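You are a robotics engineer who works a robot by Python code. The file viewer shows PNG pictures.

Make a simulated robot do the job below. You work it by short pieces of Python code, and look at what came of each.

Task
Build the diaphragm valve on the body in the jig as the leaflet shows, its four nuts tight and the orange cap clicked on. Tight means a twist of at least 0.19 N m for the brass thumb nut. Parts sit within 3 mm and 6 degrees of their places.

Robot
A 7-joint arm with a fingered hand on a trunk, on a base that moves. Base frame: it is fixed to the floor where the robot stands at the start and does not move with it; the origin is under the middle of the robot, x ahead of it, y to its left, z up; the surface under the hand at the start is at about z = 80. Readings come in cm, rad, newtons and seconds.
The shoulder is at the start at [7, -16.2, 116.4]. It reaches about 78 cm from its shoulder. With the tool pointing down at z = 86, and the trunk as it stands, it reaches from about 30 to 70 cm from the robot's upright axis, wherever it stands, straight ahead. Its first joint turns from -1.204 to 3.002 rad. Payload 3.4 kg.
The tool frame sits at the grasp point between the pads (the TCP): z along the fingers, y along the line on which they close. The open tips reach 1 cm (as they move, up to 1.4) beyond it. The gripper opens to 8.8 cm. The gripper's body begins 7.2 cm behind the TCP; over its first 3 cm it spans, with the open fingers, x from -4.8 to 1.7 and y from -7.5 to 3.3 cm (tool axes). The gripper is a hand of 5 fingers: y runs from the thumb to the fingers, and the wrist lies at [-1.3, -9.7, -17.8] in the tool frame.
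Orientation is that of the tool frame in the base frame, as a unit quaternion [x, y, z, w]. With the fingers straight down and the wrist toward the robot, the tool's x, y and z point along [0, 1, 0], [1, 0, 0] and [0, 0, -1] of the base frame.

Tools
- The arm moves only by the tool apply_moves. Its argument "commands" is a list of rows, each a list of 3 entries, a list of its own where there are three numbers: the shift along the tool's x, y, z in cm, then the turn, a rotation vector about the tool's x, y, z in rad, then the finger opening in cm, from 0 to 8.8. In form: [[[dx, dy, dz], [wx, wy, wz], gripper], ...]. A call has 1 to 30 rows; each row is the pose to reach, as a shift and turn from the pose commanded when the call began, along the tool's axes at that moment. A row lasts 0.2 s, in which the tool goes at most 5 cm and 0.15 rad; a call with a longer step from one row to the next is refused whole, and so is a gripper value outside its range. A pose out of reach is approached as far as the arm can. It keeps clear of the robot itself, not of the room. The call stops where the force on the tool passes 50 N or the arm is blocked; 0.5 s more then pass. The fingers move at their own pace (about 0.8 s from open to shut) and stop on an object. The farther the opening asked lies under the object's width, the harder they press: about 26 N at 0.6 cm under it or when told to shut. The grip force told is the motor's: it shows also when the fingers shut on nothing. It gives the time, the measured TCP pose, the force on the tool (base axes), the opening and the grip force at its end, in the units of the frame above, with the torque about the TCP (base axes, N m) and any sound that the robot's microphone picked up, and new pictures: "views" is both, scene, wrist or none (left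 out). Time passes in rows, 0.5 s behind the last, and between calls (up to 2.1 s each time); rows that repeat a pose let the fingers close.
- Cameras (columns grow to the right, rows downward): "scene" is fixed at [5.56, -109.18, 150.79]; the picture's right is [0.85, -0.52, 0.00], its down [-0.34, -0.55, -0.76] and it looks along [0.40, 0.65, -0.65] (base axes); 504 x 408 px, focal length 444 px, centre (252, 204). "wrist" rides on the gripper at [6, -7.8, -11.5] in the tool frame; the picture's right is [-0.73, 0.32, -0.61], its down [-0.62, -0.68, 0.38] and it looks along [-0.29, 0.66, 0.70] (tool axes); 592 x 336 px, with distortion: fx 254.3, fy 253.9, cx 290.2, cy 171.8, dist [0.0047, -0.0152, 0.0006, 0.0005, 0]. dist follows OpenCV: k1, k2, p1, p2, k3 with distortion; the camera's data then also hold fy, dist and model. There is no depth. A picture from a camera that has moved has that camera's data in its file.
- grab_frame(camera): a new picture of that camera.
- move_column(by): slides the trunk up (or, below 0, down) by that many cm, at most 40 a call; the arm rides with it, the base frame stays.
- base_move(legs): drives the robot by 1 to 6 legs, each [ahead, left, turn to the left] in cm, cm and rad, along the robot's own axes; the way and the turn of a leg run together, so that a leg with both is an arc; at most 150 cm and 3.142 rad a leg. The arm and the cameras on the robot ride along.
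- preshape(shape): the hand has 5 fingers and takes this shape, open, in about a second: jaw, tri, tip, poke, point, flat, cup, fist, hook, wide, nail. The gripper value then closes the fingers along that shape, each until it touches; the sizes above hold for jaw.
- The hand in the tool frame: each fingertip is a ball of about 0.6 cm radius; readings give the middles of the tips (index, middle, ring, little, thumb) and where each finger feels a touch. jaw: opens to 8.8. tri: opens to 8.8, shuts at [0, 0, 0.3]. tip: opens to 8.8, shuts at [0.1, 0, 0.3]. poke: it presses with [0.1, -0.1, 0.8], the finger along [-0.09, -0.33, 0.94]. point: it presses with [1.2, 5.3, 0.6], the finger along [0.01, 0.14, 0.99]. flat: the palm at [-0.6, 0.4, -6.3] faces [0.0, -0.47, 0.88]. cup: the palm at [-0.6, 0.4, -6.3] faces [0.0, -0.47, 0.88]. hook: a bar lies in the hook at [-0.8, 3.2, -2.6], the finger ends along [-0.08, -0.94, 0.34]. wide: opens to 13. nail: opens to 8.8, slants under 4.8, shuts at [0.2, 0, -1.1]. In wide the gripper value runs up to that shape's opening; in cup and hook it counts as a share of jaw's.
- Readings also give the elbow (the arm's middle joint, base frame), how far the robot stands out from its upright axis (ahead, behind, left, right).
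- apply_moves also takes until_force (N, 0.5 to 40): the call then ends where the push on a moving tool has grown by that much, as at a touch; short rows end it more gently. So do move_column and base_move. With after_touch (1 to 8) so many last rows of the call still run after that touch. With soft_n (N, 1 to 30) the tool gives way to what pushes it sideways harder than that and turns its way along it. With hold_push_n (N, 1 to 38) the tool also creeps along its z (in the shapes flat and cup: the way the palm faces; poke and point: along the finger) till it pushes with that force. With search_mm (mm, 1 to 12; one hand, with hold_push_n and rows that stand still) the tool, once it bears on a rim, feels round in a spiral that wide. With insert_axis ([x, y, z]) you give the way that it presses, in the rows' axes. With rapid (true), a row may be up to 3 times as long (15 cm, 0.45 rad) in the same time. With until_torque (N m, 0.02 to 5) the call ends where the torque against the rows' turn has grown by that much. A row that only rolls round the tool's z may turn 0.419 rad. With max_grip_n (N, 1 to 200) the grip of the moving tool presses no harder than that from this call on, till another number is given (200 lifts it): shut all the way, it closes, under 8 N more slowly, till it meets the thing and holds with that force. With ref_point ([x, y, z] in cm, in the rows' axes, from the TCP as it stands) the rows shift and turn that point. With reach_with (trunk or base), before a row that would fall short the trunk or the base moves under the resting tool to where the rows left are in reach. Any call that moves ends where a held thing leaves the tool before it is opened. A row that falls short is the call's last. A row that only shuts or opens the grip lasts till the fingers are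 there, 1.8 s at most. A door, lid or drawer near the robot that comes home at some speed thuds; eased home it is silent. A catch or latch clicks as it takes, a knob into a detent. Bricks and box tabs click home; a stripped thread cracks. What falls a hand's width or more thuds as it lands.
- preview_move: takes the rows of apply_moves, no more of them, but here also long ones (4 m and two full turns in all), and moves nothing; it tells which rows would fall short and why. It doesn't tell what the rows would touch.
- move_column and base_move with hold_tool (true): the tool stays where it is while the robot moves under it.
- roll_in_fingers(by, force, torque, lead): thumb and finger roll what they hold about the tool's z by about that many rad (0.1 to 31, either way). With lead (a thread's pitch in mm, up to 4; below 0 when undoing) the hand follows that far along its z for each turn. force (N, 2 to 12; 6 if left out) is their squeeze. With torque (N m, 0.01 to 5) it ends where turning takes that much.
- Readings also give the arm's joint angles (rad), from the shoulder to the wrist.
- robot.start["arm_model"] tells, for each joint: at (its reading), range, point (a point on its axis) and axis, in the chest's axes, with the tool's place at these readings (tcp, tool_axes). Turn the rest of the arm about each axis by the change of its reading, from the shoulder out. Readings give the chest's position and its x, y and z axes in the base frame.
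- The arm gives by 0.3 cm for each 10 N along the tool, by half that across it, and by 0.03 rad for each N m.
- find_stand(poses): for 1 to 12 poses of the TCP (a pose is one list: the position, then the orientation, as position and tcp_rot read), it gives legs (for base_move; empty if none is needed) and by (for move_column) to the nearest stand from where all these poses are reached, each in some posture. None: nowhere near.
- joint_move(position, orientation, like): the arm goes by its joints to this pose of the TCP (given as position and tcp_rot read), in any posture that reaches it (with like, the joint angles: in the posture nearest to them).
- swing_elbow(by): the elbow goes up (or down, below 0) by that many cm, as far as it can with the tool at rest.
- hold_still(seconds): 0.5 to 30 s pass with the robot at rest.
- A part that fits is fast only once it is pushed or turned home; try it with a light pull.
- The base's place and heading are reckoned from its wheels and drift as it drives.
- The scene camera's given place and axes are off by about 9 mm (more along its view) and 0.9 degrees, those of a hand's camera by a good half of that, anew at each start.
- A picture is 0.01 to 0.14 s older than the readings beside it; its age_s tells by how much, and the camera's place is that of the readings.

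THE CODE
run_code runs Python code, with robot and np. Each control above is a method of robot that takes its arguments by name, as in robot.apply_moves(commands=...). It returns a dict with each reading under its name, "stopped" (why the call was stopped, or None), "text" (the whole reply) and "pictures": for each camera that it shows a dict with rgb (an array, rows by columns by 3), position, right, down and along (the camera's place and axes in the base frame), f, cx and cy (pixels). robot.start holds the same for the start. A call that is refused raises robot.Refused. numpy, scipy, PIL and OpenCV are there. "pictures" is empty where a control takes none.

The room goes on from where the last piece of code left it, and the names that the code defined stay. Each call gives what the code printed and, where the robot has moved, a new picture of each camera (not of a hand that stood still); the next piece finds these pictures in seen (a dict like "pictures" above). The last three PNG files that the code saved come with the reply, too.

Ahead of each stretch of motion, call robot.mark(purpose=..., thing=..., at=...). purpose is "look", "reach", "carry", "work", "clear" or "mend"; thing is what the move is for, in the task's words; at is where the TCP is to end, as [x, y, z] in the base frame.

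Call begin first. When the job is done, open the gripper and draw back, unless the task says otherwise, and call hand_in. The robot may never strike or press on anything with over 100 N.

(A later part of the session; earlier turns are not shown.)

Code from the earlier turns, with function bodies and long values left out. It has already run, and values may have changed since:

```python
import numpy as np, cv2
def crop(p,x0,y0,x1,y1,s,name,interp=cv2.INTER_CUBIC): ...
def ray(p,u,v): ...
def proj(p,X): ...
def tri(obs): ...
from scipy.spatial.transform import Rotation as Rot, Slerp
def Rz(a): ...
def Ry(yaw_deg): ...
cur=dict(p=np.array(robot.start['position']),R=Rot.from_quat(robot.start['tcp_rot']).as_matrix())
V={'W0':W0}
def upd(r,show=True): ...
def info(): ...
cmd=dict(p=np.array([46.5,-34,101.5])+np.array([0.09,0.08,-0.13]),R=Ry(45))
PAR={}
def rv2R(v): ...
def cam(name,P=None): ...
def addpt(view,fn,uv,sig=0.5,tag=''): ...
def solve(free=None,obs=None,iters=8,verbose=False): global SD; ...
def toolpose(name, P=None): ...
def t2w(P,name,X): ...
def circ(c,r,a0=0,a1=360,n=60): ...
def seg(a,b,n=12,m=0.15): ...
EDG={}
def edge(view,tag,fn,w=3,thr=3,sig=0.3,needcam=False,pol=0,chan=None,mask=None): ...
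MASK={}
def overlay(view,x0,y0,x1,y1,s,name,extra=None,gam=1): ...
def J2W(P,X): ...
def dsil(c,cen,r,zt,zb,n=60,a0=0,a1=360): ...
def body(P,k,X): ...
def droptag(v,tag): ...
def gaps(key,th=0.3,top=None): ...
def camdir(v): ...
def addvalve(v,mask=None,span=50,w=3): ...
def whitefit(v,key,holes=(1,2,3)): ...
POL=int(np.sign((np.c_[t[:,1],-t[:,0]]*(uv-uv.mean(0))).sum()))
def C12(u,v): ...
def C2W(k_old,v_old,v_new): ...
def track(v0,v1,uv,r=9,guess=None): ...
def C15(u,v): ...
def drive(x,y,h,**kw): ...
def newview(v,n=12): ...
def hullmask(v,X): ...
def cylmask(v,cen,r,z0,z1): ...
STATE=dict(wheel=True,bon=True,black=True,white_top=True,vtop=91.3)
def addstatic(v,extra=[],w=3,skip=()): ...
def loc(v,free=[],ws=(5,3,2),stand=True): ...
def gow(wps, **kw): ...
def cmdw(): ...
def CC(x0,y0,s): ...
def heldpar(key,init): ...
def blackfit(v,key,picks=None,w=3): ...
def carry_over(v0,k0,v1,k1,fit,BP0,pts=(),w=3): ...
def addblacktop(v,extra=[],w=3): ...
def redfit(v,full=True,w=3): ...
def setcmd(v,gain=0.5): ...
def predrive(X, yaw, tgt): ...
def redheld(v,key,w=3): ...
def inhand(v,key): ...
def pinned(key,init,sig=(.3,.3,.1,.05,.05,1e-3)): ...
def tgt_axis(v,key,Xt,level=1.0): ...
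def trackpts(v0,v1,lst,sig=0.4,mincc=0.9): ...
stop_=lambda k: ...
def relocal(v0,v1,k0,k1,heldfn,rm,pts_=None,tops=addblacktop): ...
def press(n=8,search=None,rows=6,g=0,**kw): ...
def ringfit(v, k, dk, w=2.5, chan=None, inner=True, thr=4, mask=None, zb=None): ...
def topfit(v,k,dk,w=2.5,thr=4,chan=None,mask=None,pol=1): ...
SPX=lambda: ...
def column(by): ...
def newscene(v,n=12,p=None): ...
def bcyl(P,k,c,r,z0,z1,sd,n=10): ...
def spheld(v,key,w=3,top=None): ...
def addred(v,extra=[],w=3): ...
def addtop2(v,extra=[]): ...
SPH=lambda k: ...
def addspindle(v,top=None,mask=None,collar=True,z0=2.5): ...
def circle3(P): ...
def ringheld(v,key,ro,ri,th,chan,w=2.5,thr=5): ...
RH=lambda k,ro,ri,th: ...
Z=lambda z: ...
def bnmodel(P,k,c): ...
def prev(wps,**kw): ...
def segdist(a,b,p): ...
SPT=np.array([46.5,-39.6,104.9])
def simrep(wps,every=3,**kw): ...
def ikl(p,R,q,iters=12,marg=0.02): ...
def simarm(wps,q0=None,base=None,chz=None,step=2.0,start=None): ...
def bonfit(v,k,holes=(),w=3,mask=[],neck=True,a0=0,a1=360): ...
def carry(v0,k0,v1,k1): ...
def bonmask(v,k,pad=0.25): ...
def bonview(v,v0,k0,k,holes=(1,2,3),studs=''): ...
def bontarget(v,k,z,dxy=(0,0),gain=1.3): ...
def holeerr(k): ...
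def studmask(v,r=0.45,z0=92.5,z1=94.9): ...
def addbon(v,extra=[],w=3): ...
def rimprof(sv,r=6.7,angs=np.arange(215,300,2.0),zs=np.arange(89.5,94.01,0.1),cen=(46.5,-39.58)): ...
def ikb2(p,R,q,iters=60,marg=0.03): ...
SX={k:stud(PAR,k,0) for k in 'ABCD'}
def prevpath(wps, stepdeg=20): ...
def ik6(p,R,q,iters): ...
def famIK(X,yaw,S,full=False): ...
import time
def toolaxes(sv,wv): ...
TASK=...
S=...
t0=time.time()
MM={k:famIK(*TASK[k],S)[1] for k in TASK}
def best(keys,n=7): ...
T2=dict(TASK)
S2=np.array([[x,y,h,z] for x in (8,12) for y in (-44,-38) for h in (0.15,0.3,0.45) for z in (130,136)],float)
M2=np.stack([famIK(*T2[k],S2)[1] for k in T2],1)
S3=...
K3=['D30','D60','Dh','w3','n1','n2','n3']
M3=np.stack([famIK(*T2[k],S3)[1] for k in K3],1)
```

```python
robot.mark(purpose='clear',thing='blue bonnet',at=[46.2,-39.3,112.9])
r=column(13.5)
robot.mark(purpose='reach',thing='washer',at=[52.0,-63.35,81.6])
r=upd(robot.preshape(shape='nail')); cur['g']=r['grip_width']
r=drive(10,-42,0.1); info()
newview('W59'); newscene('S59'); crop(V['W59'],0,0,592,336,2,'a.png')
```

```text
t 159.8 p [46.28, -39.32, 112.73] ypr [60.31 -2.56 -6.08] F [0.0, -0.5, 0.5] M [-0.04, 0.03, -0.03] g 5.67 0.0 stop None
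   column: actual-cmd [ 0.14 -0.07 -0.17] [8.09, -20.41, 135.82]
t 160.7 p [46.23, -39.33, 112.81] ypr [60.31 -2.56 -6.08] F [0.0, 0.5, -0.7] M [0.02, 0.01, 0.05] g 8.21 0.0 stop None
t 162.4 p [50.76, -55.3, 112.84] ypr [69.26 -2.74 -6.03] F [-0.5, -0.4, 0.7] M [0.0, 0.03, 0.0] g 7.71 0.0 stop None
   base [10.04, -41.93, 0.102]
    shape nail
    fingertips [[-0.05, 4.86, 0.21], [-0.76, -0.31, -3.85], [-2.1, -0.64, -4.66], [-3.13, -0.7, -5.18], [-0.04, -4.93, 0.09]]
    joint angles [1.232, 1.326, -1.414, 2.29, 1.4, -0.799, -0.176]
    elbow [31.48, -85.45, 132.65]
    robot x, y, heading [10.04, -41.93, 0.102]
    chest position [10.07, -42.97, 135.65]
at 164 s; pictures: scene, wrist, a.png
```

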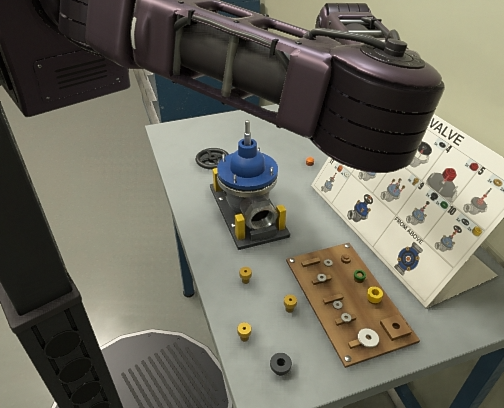

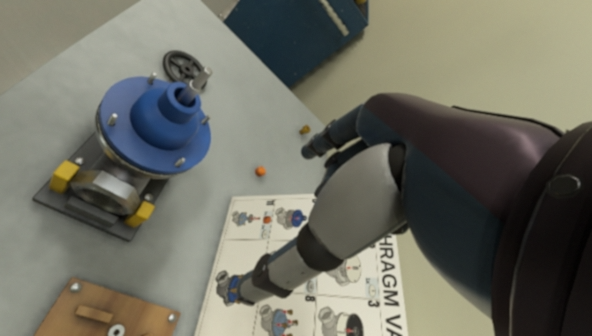

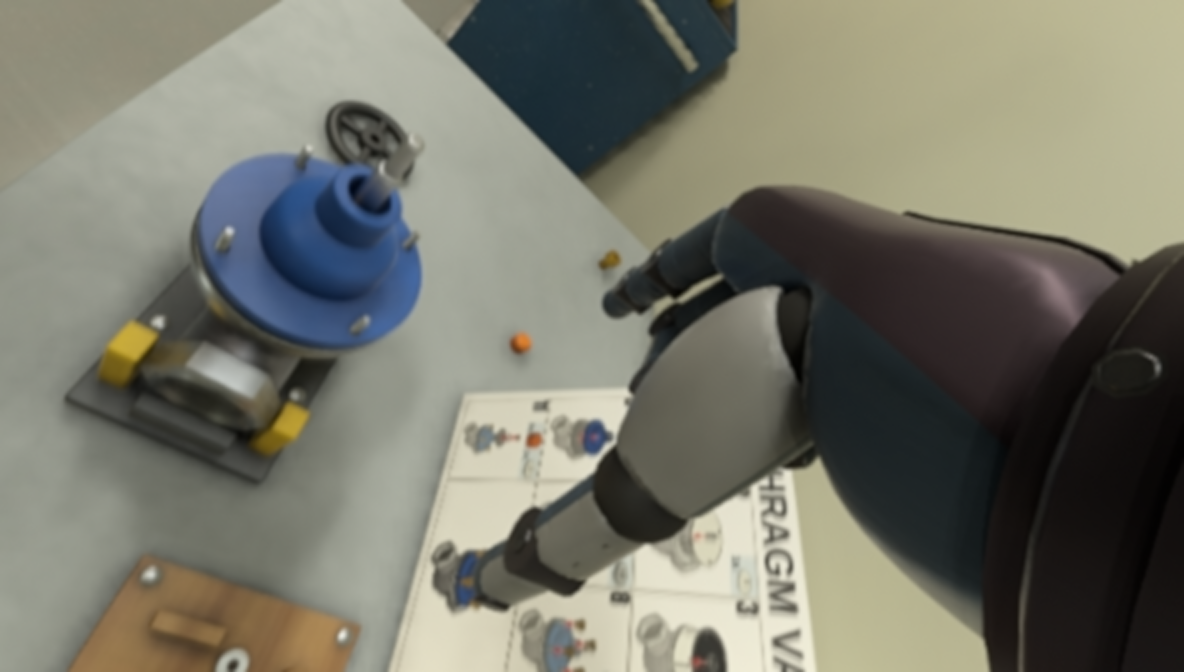

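```python
v='W59'; print(cur['stand'],V[v]['stand']); C=CC(0,0,2)
for s,uv in (('A',(307,150)),('D',(229,233)),('C',(365,322)),('B',(414,237))): addpt(v,stop_(s),C(*uv),1.0,'man0')
addpt(v,'orange',C(521,342),1.0,'man0')
solve(free=['st5']); droptag(v,'man0')
STATE['vtop']=93.0
def vmask(v): return bonmask(v,'bo')+[cylmask(v,PAR['bo'],0.9,97,105.2)]
addstatic(v,vmask(v)); addbon(v); loc(v,ws=(4,3,2))
overlay(v,20,40,280,336,3.4,'a.png',extra=[circ(PAR['w1'],0.88,0,359)]+[circ(stop_(s)(PAR),0.25,0,359) for s in 'ABCD']+[body(PAR,'son',circ([0,0,9.15],0.5,0,359))])
```

```text
5 5
fit: n 10 median|r| 0.357
fit: n 228 median|r| 0.156
fit: n 233 median|r| 0.162
fit: n 230 median|r| 0.159
v_W59 [-0.0013  0.0004  0.1148 -0.0024 -0.0042  0.    ] +- [0.07  0.07  0.025 0.001 0.001 0.002]
st5 [-0.3173  0.1511 -0.0011] +- [0.086 0.076 0.002]
at 164 s; pictures: a.png
```

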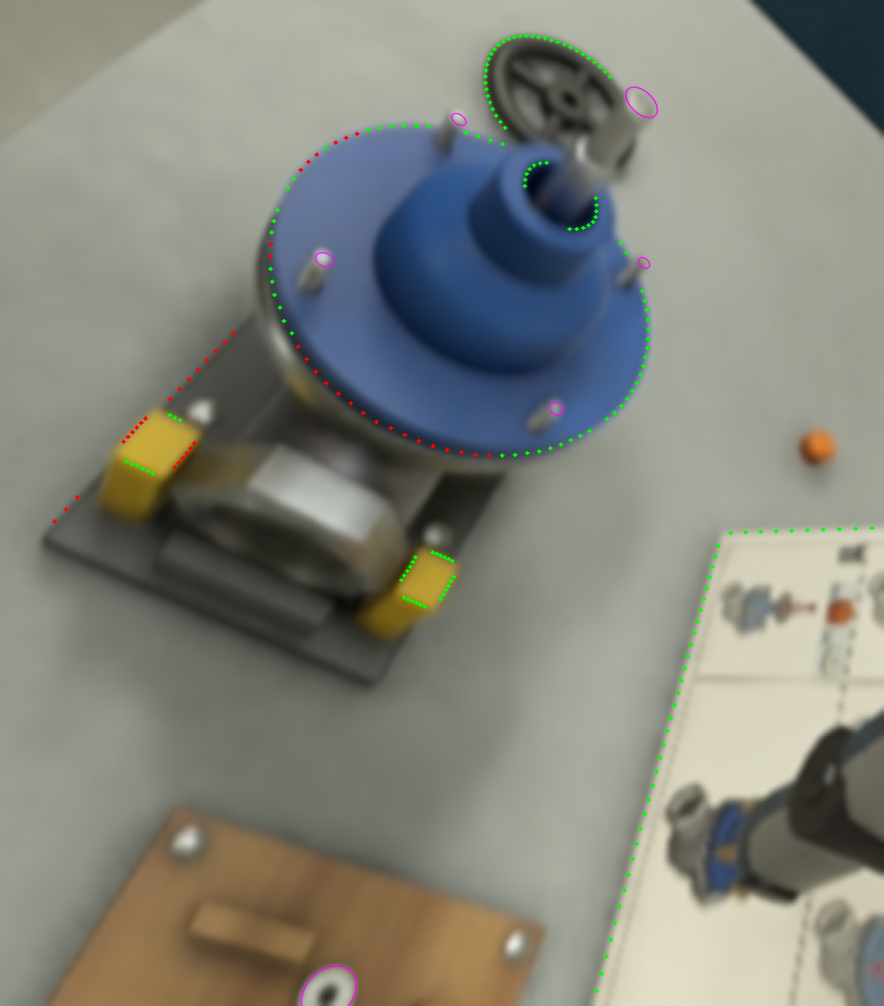

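```python
R_w=Ry(70); cmd['R']=cur['R'].copy()
Xw=PAR['w1'].copy(); Ph=np.array([Xw[0],Xw[1],84.0])-R_w@np.array([0.1,0,0])
r=gow([(Ph+[0,0.6,6],R_w,3.2),(Ph,R_w,2.8)],v=[3.5,2.0],rnd=2.0); info()
newview('W60'); v='W60'
overlay(v,180,120,380,300,5,'a.png',extra=[circ(PAR['w1'],0.88,0,359)]+[circ(t,0.6,0,359) for t in t2w(PAR,v,V[v]['tips'])[[0,4]]])
newscene('S60'); crop(V['S60'],290,190,370,290,10,'b.png')
```

```text
t 169.1 p [52.44, -63.68, 84.08] ypr [69.96  0.09 -0.13] F [0.4, 0.7, -0.2] M [-0.01, 0.01, 0.01] g 2.65 0.0 stop None
    joints allow a turn about the tool's z of : [0.349, -2.269]
    shape nail
    fingertips [[0.18, 1.74, -1.1], [-0.66, -0.34, -3.97], [-2.1, -0.64, -4.66], [-3.13, -0.7, -5.18], [0.04, -1.86, -1.22]]
    joint angles [0.614, 0.977, -1.391, 1.306, 2.084, -0.496, -1.431]
    elbow [32.87, -80.18, 120.0]
    robot x, y, heading [10.04, -41.93, 0.102]
    chest position [10.01, -42.65, 135.8]
at 169 s; pictures: scene, wrist, a.png, b.png
```

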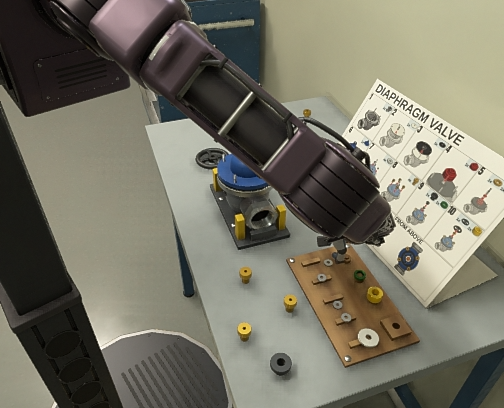

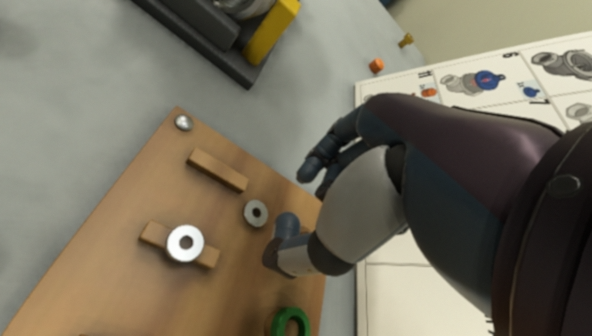

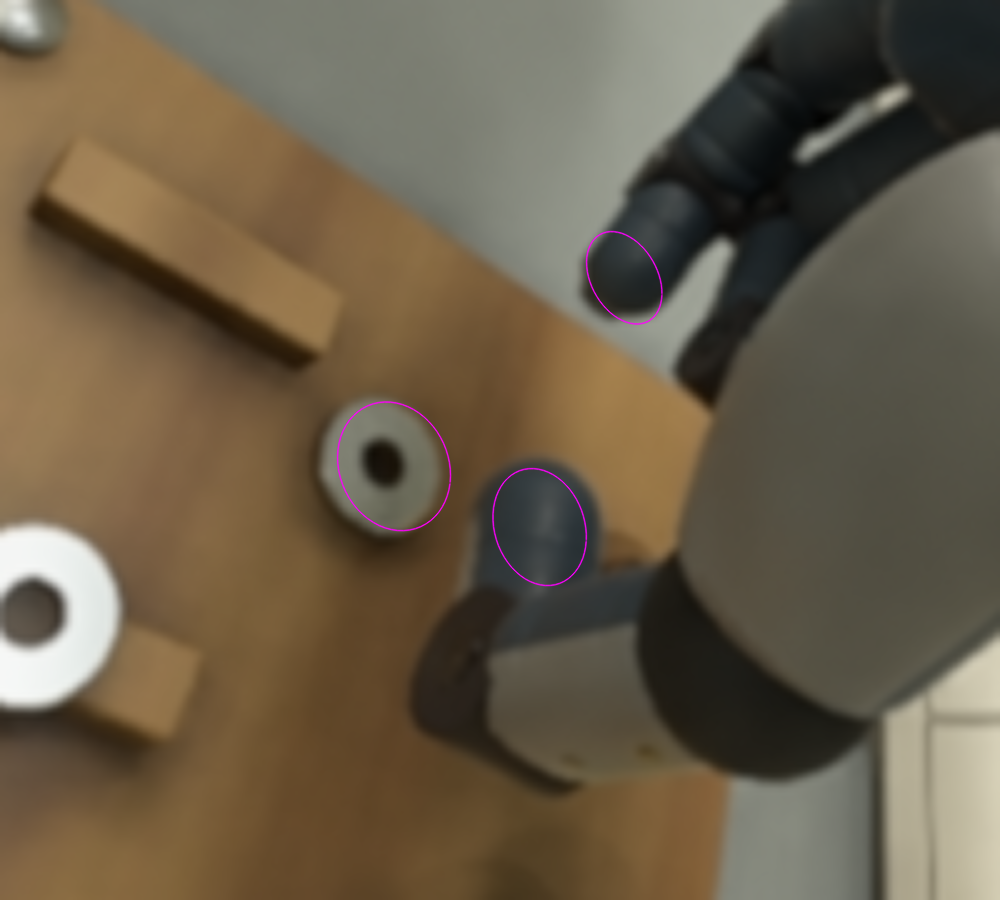

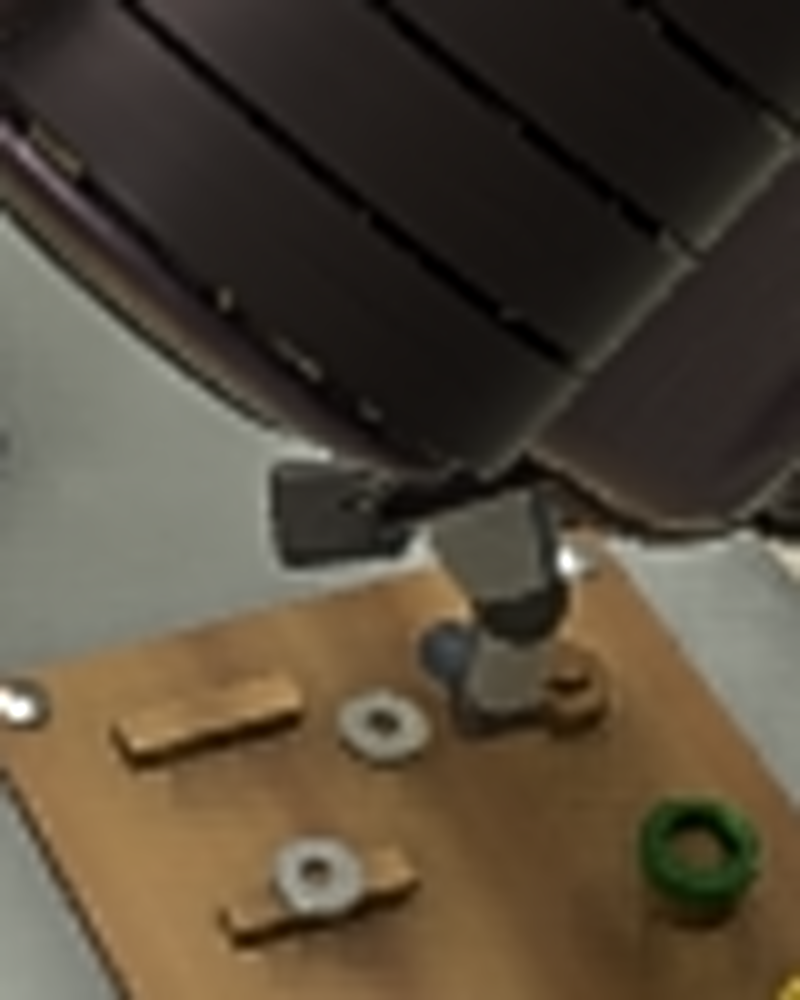

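```python
v='W60'
print([k for k in EDG if k[1].startswith('w1') or k[1].startswith('w2')])
def thumbmask(v):
    p=V[v]; c=cam(v); t=proj(c,t2w(PAR,v,p['tips'])); a=np.linspace(0,2*np.pi,12,endpoint=False)
    def hull(pts_,r): return cv2.convexHull(np.concatenate([np.array(q)+rr*np.c_[np.cos(a),np.sin(a)] for q,rr in zip(pts_,r)]).astype(np.float32))[:,0]
    return [hull([t[0],(t[0]+(362,118))/2+(-6,-9),(362,118),(370,150)],[10,14,20,15]),hull([t[4],(t[4]+(278,256))/2+(-2,8)],[15,17]),hull([(t[4]+(278,256))/2+(-2,8),(325,250)],[17,28])]
MASK[v]=thumbmask(v)
addstatic(v,vmask(v))
def washfit(v,k,pol=1,w=3,thr=5):
    edge(v,k+'_o',lambda P,c:dsil(c,P[k],P['wad'][0],P[k][2],P[k][2]-0.12,n=36),needcam=True,w=w,thr=thr,chan=[-0.6,0,1.0],pol=-POL)
    edge(v,k+'_i',lambda P:circ(P[k],P['wad'][1],n=20),w=w*0.7,thr=thr,chan=[0,0,1],pol=POL)
washfit(v,'w1'); washfit(v,'w2'); topfit(v,'green','greend',chan=[-1,1,0])
loc(v,['w1','w2'],stand=False,ws=(4,3,2))
o,R=toolpose(v); print(o,'w1 in tool',R.T@(PAR['w1']-o)); print(PAR['wad'])
overlay(v,150,180,320,336,6,'a.png')
```

```text
[('W33', 'w1_o'), ('W33', 'w1_i'), ('W33', 'w2_o'), ('W33', 'w2_i'), ('W43', 'w1_o'), ('W43', 'w1_i'), ('W44', 'w1_o'), ('W44', 'w1_i')]
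fit: n 447 median|r| 0.176
fit: n 449 median|r| 0.155
fit: n 450 median|r| 0.154
v_W60 [ 0.181   0.071  -0.0251 -0.0007 -0.001  -0.0016] +- [0.012 0.012 0.016 0.001 0.001 0.   ]
w1 [ 51.992 -63.342  81.35 ] +- [0.004 0.002 0.01 ]
w2 [ 47.832 -66.342  82.178] +- [0.006 0.004 0.023]
[ 52.38623931 -63.47071306  84.12402792] w1 in tool [ 0.41964057 -0.01391177  2.77370583]
[0.87603965 0.32918713]
at 169 s; pictures: a.png
```

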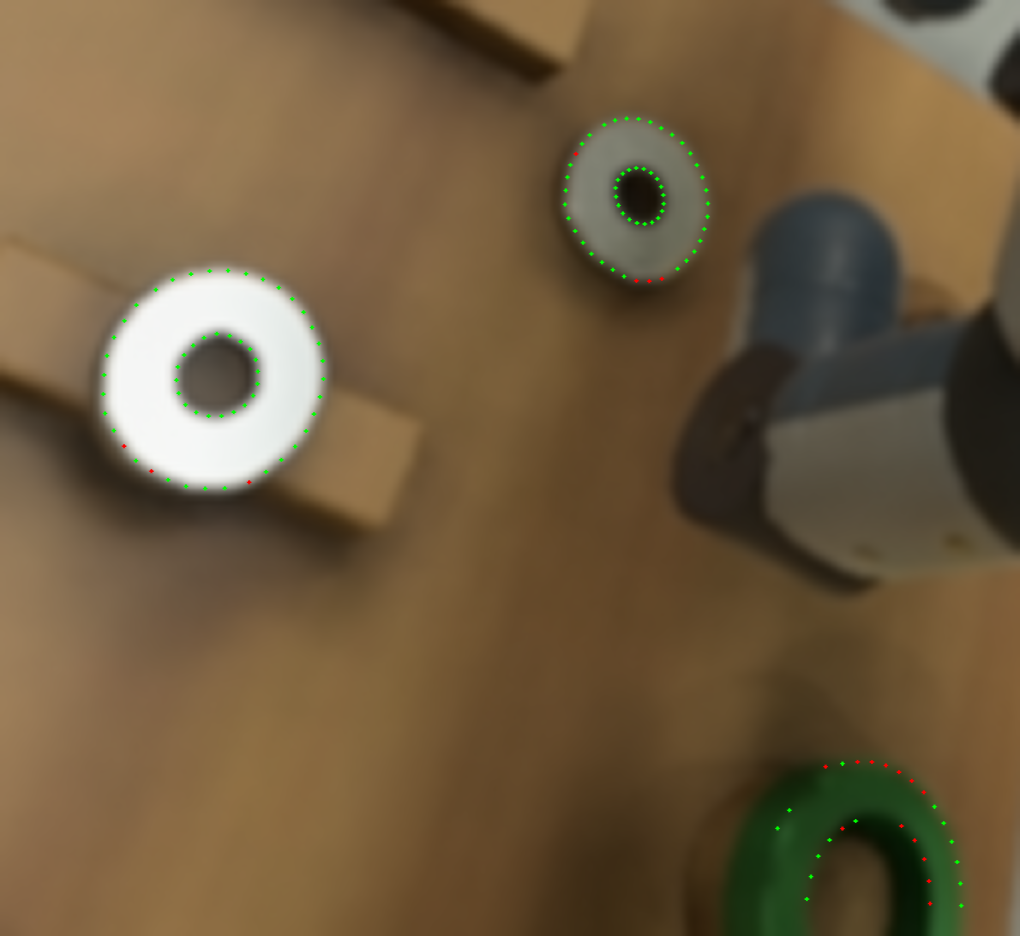

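```python
o,R=toolpose('W60'); cs_=cam('S60')
tt=t2w(PAR,'W60',V['W60']['tips'])[4]; print(proj(cs_,tt), proj(cs_,PAR['w1']), CC(290,190,10)(447,655), CC(290,190,10)(383,724))
d_=np.array(CC(290,190,10)(383,724))-proj(cs_,PAR['w1'])[0]
X,res=tri([(cam('W60'),274,254),(cs_,*(np.array(CC(290,190,10)(495,700))-d_))]); print(R.T@(X-o),res)
X,res=tri([(cam('W60'),330,252),(cs_,*(np.array(CC(290,190,10)(520,600))-d_))]); print(R.T@(X-o),res)
# thumb lies in the plane x=0 of the tool
c=cam('W60')
for uv in [(274,254),(264,260),(330,252),(287,226)]:
    oo,dd=ray(c,*uv); ot=R.T@(oo-o); dt=R.T@dd
    print(uv,[(ot+dt*(x-ot[0])/dt[0]).round(2).tolist() for x in (0,0.6)])
```

```text
[[334.8107314 254.9850786]] [[327.79243237 262.05971057]] (334.25, 255.05) (327.85, 261.95)
[ 0.00388298 -3.59188462 -1.47540556] [array([5.1, 0.8]), array([-0.9,  0.8])]
[-0.14042253 -3.88151928 -4.71864631] [array([ 1. , -0.5]), array([-0. ,  0.2])]
(274, 254) [[0.0, -3.47, -0.98], [0.6, -4.0, -2.1]]
(264, 260) [[0.0, -3.68, -0.25], [0.6, -4.19, -1.45]]
(330, 252) [[0.0, -4.01, -4.84], [0.6, -4.48, -5.55]]
(287, 226) [[0.0, -1.89, -1.13], [0.6, -2.59, -2.24]]
at 169 s; pictures: none, as the robot has not moved
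```

```python
setcmd('W60',0.5)
R_w=Ry(85); NM=np.array([0.13,-0.05,0])
Pg=np.array([PAR['w1'][0],PAR['w1'][1],81.15])-R_w@NM
r=gow([(Pg+[0,0,0.9],R_w,2.8),(Pg,R_w,2.8)],v=[0.9,0.5],w=0.11,rnd=1.0)
newview('W61'); v='W61'; MASK[v]=thumbmask(v)
washfit(v,'w1'); washfit(v,'w2'); addstatic(v,vmask(v)); loc(v,[],stand=False,ws=(4,3,2))
o,R=toolpose(v); print(o,'w1 in tool',R.T@(PAR['w1']-o),V[v]['tips'])
overlay(v,170,130,350,300,5.5,'a.png')
```

```text
t 170.5 p [52.28, -63.35, 81.1] ypr [85.07 -0.23  0.01] F [-0.1, -0.2, 0.5] M [0.0, -0.03, 0.01] g 2.86 0.0 stop None
    joints allow a turn about the tool's z of : [0.698, -1.745]
fit: n 65 median|r| 0.524
fit: n 115 median|r| 0.16
fit: n 116 median|r| 0.144
v_W61 [ 0.2867 -0.044  -0.024  -0.0011 -0.0001 -0.0016] +- [0.01  0.014 0.024 0.001 0.001 0.001]
[ 52.0825385  -63.17055436  81.14233203] w1 in tool [ 0.07525043 -0.1789319  -0.20753584] [[ 0.23  1.96 -0.99]
 [-0.72 -0.25 -3.88]
 [-2.08 -0.57 -4.57]
 [-3.13 -0.7  -5.18]
 [ 0.12 -2.1  -1.27]]
at 171 s; pictures: scene, wrist, a.png
```

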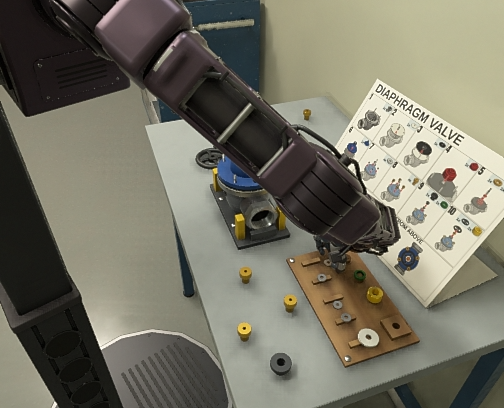

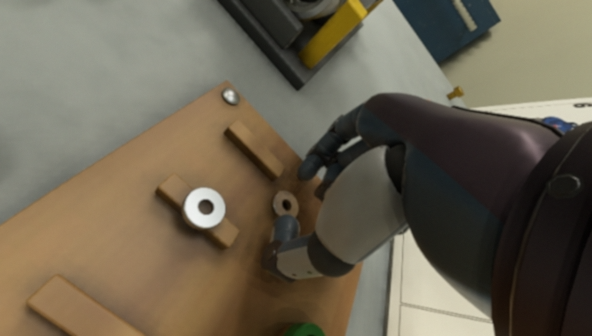

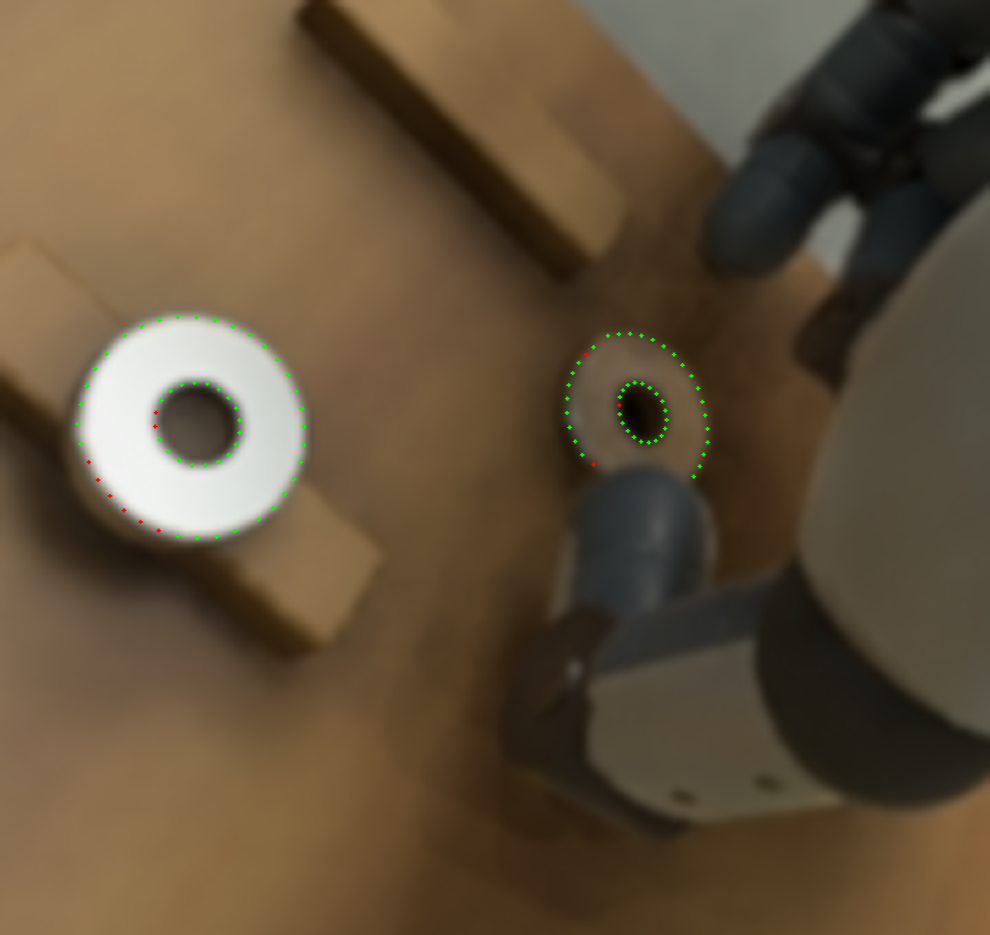

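```python
r=upd(robot.apply_moves(commands=[[[-0.08,-0.08,0],[0,0,0],2.8]]*5,hold_push_n=3)); print(r['fingertips'])
r=upd(robot.apply_moves(commands=[[[0,0,0],[0,0,0],0]],hold_push_n=3,max_grip_n=5)); cur['g']=0; print(r['fingertips'])
cmd['p']=cur['p'].copy()
newview('W62'); crop(V['W62'],230,140,350,280,7,'a.png')
```

```text
t 172.0 p [52.26, -63.46, 80.65] ypr [84.96 -0.23  0.01] F [0.4, -0.5, 0.6] M [0.01, -0.01, 0.0] g 2.86 0.0 stop None
    mean force : [-0.12, -0.09, 0.25]
    joints allow a turn about the tool's z of : [0.698, -1.047]
[[0.23, 1.96, -0.99], [-0.72, -0.25, -3.88], [-2.08, -0.57, -4.57], [-3.13, -0.7, -5.18], [0.12, -2.1, -1.27]]
t 173.7 p [52.37, -63.49, 80.57] ypr [84.96 -0.23  0.01] F [-0.1, -0.3, 3.4] M [0.0, 0.0, 0.03] g 1.22 4.9 stop None
    touch : [[0.27, 0.72, -0.67], None, None, None, [0.22, -1.04, -0.5]]
    joints allow a turn about the tool's z of : [0.698, -1.047]
[[0.3, 1.09, -1.0], [-0.74, -0.35, -4.5], [-2.14, -0.66, -5.08], [-2.98, -0.73, -5.56], [0.23, -1.5, -1.07]]
at 174 s; pictures: scene, wrist, a.png
```

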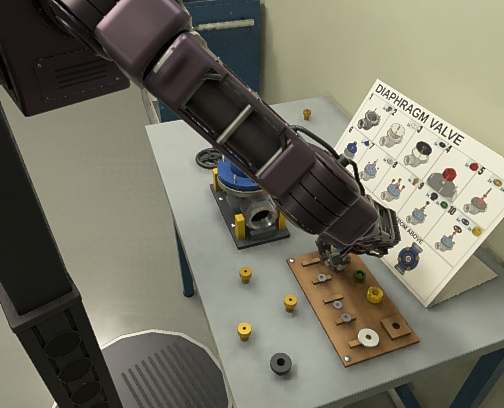

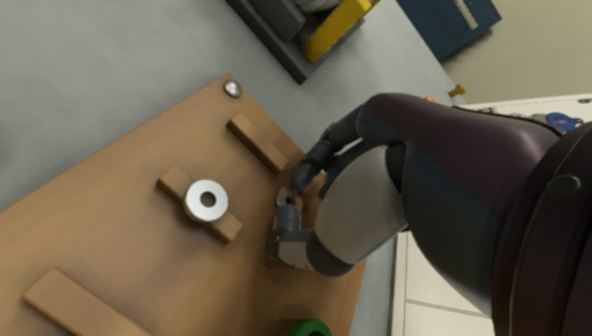

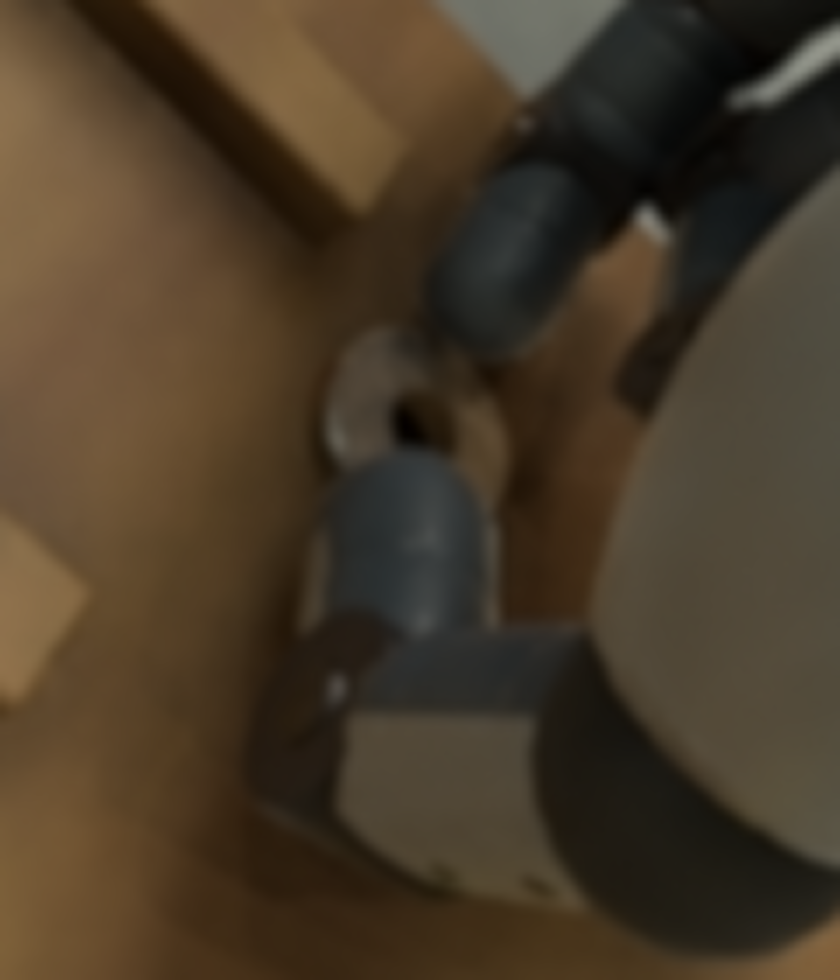

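```python
HS=np.array([[0.2,-1.5,-1.1,.7],[0,-3.4,-1.4,.85],[0,-3.7,-3,1.0],[0,-3.8,-4.7,1.3],[0.2,-3.5,-7,1.9],[0.3,1.2,-1,.6],[0.4,2.6,-2.2,.8],[0.6,3.7,-4,1.0],[0.6,3.2,-6,1.1],[0.5,2,-8.5,1.5],[0.2,-1,-9,1.8],[0.2,-5.5,-10,2],[0,-7,-13,2.8],
  [-1,3,-4,1.2],[-2.5,3,-4.5,1.2],[-3.7,2.5,-5,1.1],[-3.3,0,-7,1.5],[-3.2,-4,-9,1.7],[6,-7.8,-11.5,1.9],[3,-8,-14,1.5]])
VP=np.array([[6.75,89.5],[6.75,93.1],[3.85,93.1],[3.85,94.4],[3.7,95.2],[3.0,96.2],[1.95,96.9],[1.95,99.45],[0.7,99.45],[0.7,101.9],[0.5,101.9],[0.5,104.9],[0,104.9]])
def vclear(X,R,extra=[]):
    P=HS[:,:3]@R.T+X; rz=np.c_[np.hypot(P[:,0]-46.5,P[:,1]+39.6),P[:,2]]
    d=np.min([[segdist(VP[i],VP[i+1],q) for i in range(len(VP)-1)] for q in rz],1)-HS[:,3]
    for (S0,S1,r_) in extra: d=np.minimum(d,[segdist(np.array(S0,float),np.array(S1,float),q)-r_-h for q,h in zip(P,HS[:,3])])
    return d.min(),d.argmin()
def pathclear(wp,extra=[]):
    o=simarm([(w[0],w[1]) for w in wp],step=1.0); p0,R0=cmdw(); out=[]
    for X,R,g in wp:
        X=np.array(X,float); rv=Rot.from_matrix(R0.T@R).as_rotvec()
        out.append(min((vclear(p0+s*(X-p0),R0@rv2R(s*rv),extra) for s in np.linspace(0,1,12)),key=lambda t:t[0])); p0,R0=X,R
    print('clear',[(round(float(a),1),int(b)) for a,b in out],'elbow',round(min(np.linalg.norm(P[3]-SPT) for X,q,e,P in o),1),'fore',round(min(segdist(P[4],P[5],SPT) for X,q,e,P in o),1))
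T_=np.array([t for t in cur['r']['touch'] if t is not None]); WH=T_.mean(0); print(WH)
R_s=Ry(48); X0_=cmdw()[0]; Ps=stop_('C')(PAR)+[0,0,1.1]-R_s@WH
wp=[(X0_+[0,0,2.6],R_w,0),(np.array([52,-57,94]),Ry(72),0),(Ps+[0.8,-2.5,2.6],Ry(52),0),(Ps,R_s,0)]
pathclear(wp)
robot.mark(purpose='carry',thing='washer',at=[float(x) for x in Ps-[0,0,1.5]])
r=gow(wp,v=[0.8,3.0,2.8,1.5],rnd=2.0); info()
newview('W63'); v='W63'; MASK[v]=thumbmask(v); crop(V[v],220,140,350,270,7,'a.png')
```

```text
[ 0.245 -0.16  -0.585]
clear [(13.1, 7), (8.6, 7), (4.9, 6), (1.6, 5)] elbow 41.0 fore 15.5
t 177.1 p [50.53, -45.74, 96.3] ypr [50.01  0.15  0.07] F [0.4, 0.1, 0.0] M [-0.01, 0.0, 0.01] g 0.0 0.2 stop stopped in row 15: the held thing left the tool; the commanded pose is now the measured one
    joints allow a turn about the tool's z of : [0.698, -3.665]
    heard : thud
    stopped in row 15 : the held thing left the tool; the commanded pose is now the measured one
    shape nail
    fingertips [[0.27, 0.3, -0.88], [-0.76, -0.3, -3.93], [-2.17, -0.62, -4.67], [-3.14, -0.73, -5.32], [0.28, -0.86, -1.03]]
    joint angles [0.707, 0.86, -1.337, 2.053, 0.565, -0.859, 0.541]
    elbow [35.95, -77.34, 119.29]
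    robot x, y, heading [10.04, -41.93, 0.102]
    chest position [10.01, -42.66, 135.79]
at 177 s; pictures: scene, wrist, a.png
```

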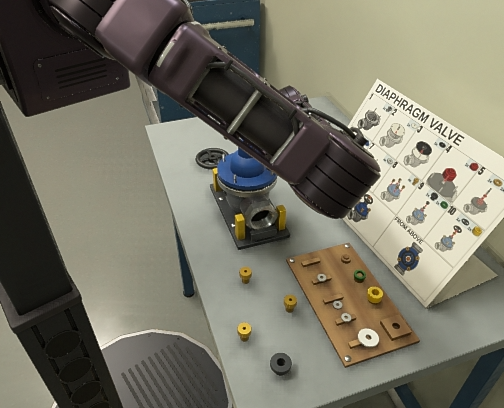

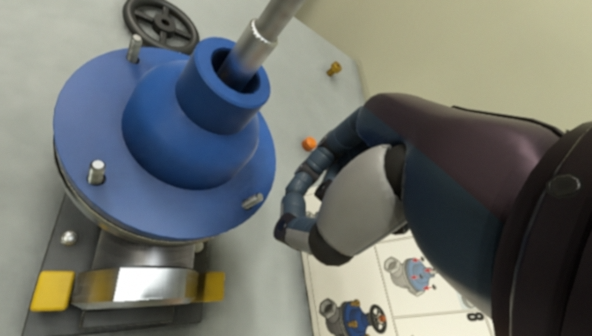

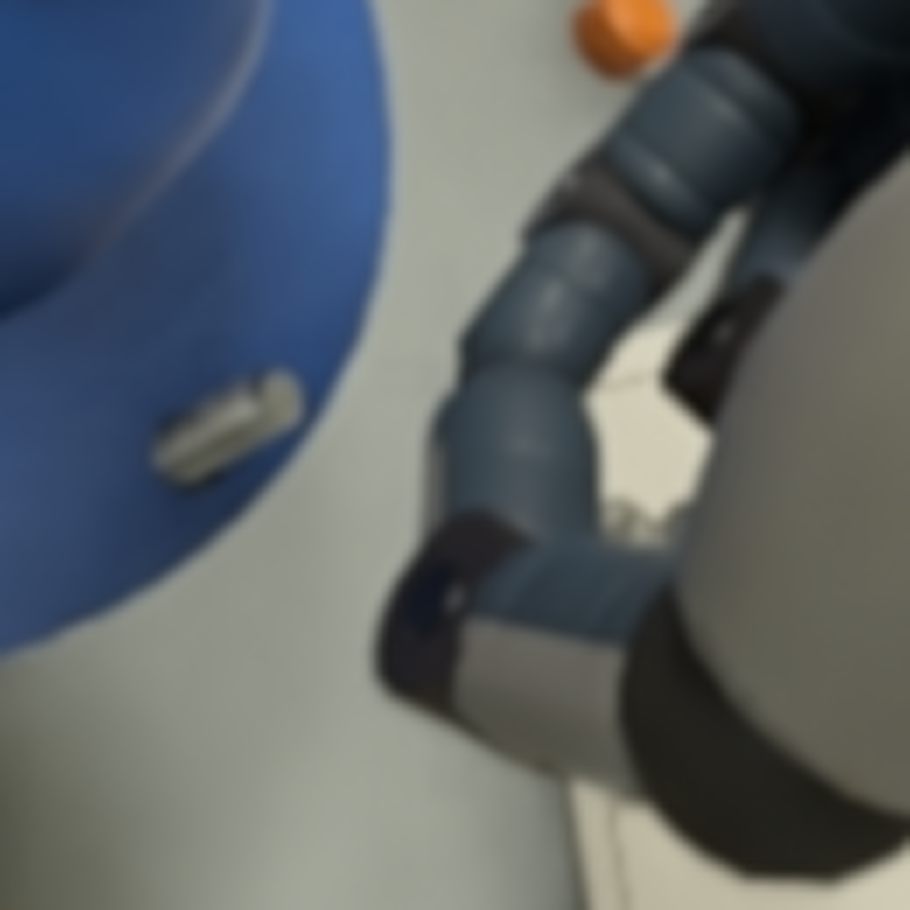

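```python
newscene('S63'); 
crop(V['S63'],200,160,380,340,5,'a.png')
d_=np.abs(V['S63']['rgb'].astype(float)-V['S59']['rgb'].astype(float)).max(2)
crop(np.repeat(np.clip(d_*4,0,255)[...,None],3,2),130,100,504,408,2.6,'b.png')
im=V['W63']['rgb'].astype(float); crop(255*(im/255)**0.7,0,170,340,336,3,'c.png')
print(cur['r']['text'][:600])
```

```text
time: 177.1
position: [50.53, -45.74, 96.3]
tcp_rot: [0.342, 0.94, -0.001, -0.001]
wrist_force: [0.4, 0.1, 0.0]
moment: [-0.01, 0.0, 0.01]
grip_width: 0.0
grasp_force: 0.2
shape: nail
fingertips: [[0.27, 0.3, -0.88], [-0.76, -0.3, -3.93], [-2.17, -0.62, -4.67], [-3.14, -0.73, -5.32], [0.28, -0.86, -1.03]]
joint angles: [0.707, 0.86, -1.337, 2.053, 0.565, -0.859, 0.541]
elbow: [35.95, -77.34, 119.29]
joints allow a turn about the tool's z of: [0.698, -3.665]
trunk travel left (down, up): [-84.4, 9.6]
robot x, y, heading: [10.04, -41.93, 0.102]
stands out: [45.0, 26.1, 26.1, 44.7]
chest position
at 177 s; pictures: a.png, b.png, c.png
```

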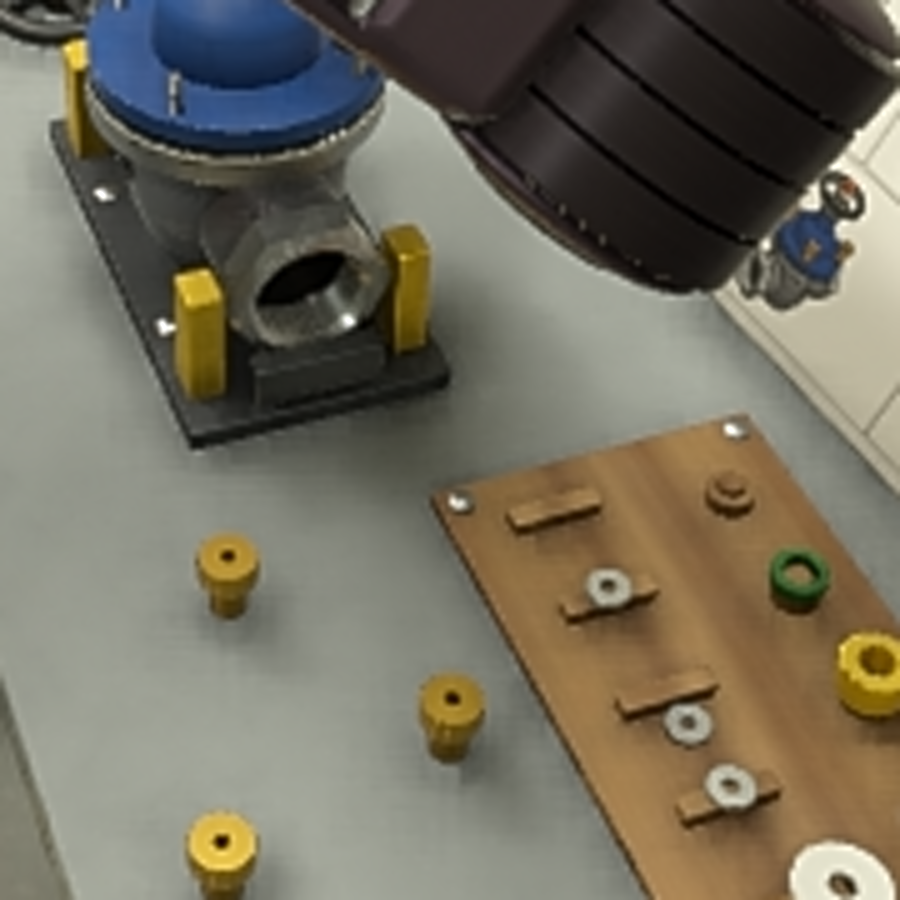

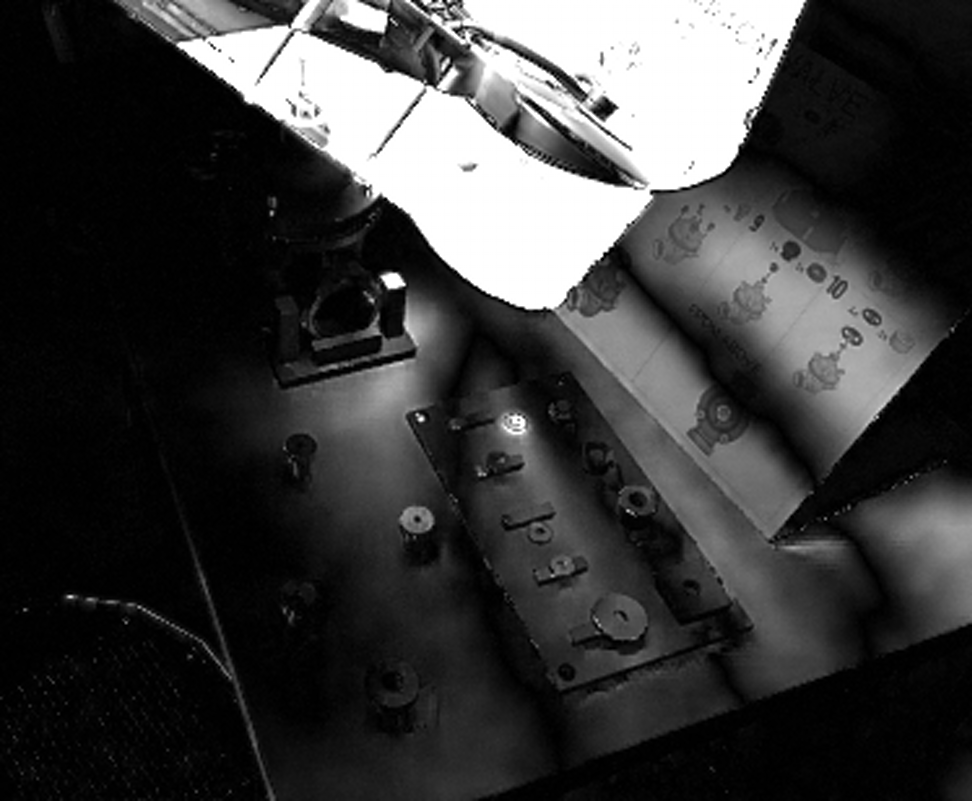

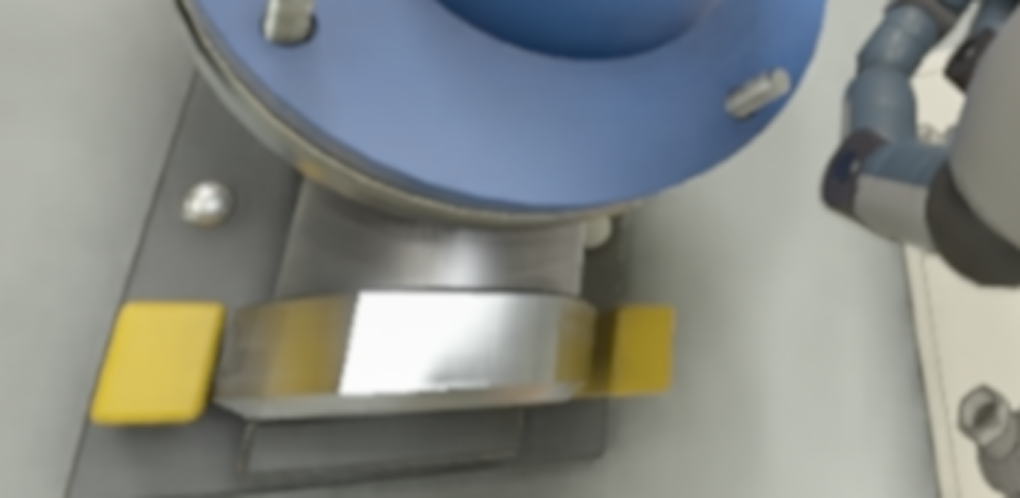

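```python
v='W63'
addstatic(v,vmask(v)); addbon(v); loc(v,ws=(4,3,2),stand=False)
print(PAR['screw1'],PAR['screw2'],PAR['jig'],PAR['plate'],PAR['pe'])
scr=[circ(J2W(PAR,[sx*x_,sy*y_,81.5]),0.6,0,359) for sx in(-1,1) for sy in (-1,1) for x_,y_ in [np.abs(Rz(-PAR['jig'][2])@(PAR['screw1']-[*PAR['jig'][:2],0]))[:2]]]
overlay(v,0,0,300,336,3.2,'a.png',extra=scr,gam=0.8)
overlay(v,180,30,420,336,3.2,'b.png',gam=0.8)
im=V[v]['rgb'].astype(float); crop(255*(im/255)**0.6,170,225,240,290,14,'c.png')
```

```text
fit: n 155 median|r| 0.329
fit: n 171 median|r| 0.506
fit: n 168 median|r| 0.479
v_W63 [ 0.0592 -0.1149 -0.0828  0.002  -0.0065  0.0016] +- [0.014 0.015 0.01  0.001 0.001 0.001]
[ 42.52292624 -33.64891446  81.4849611 ] [ 40.53230167 -43.44407568  81.50892692] [ 46.47494487 -39.60368801  -0.20506238] [ 6.07       11.6        81.46224495] [ 6.1414551  80.40725506]
at 177 s; pictures: a.png, b.png, c.png
```

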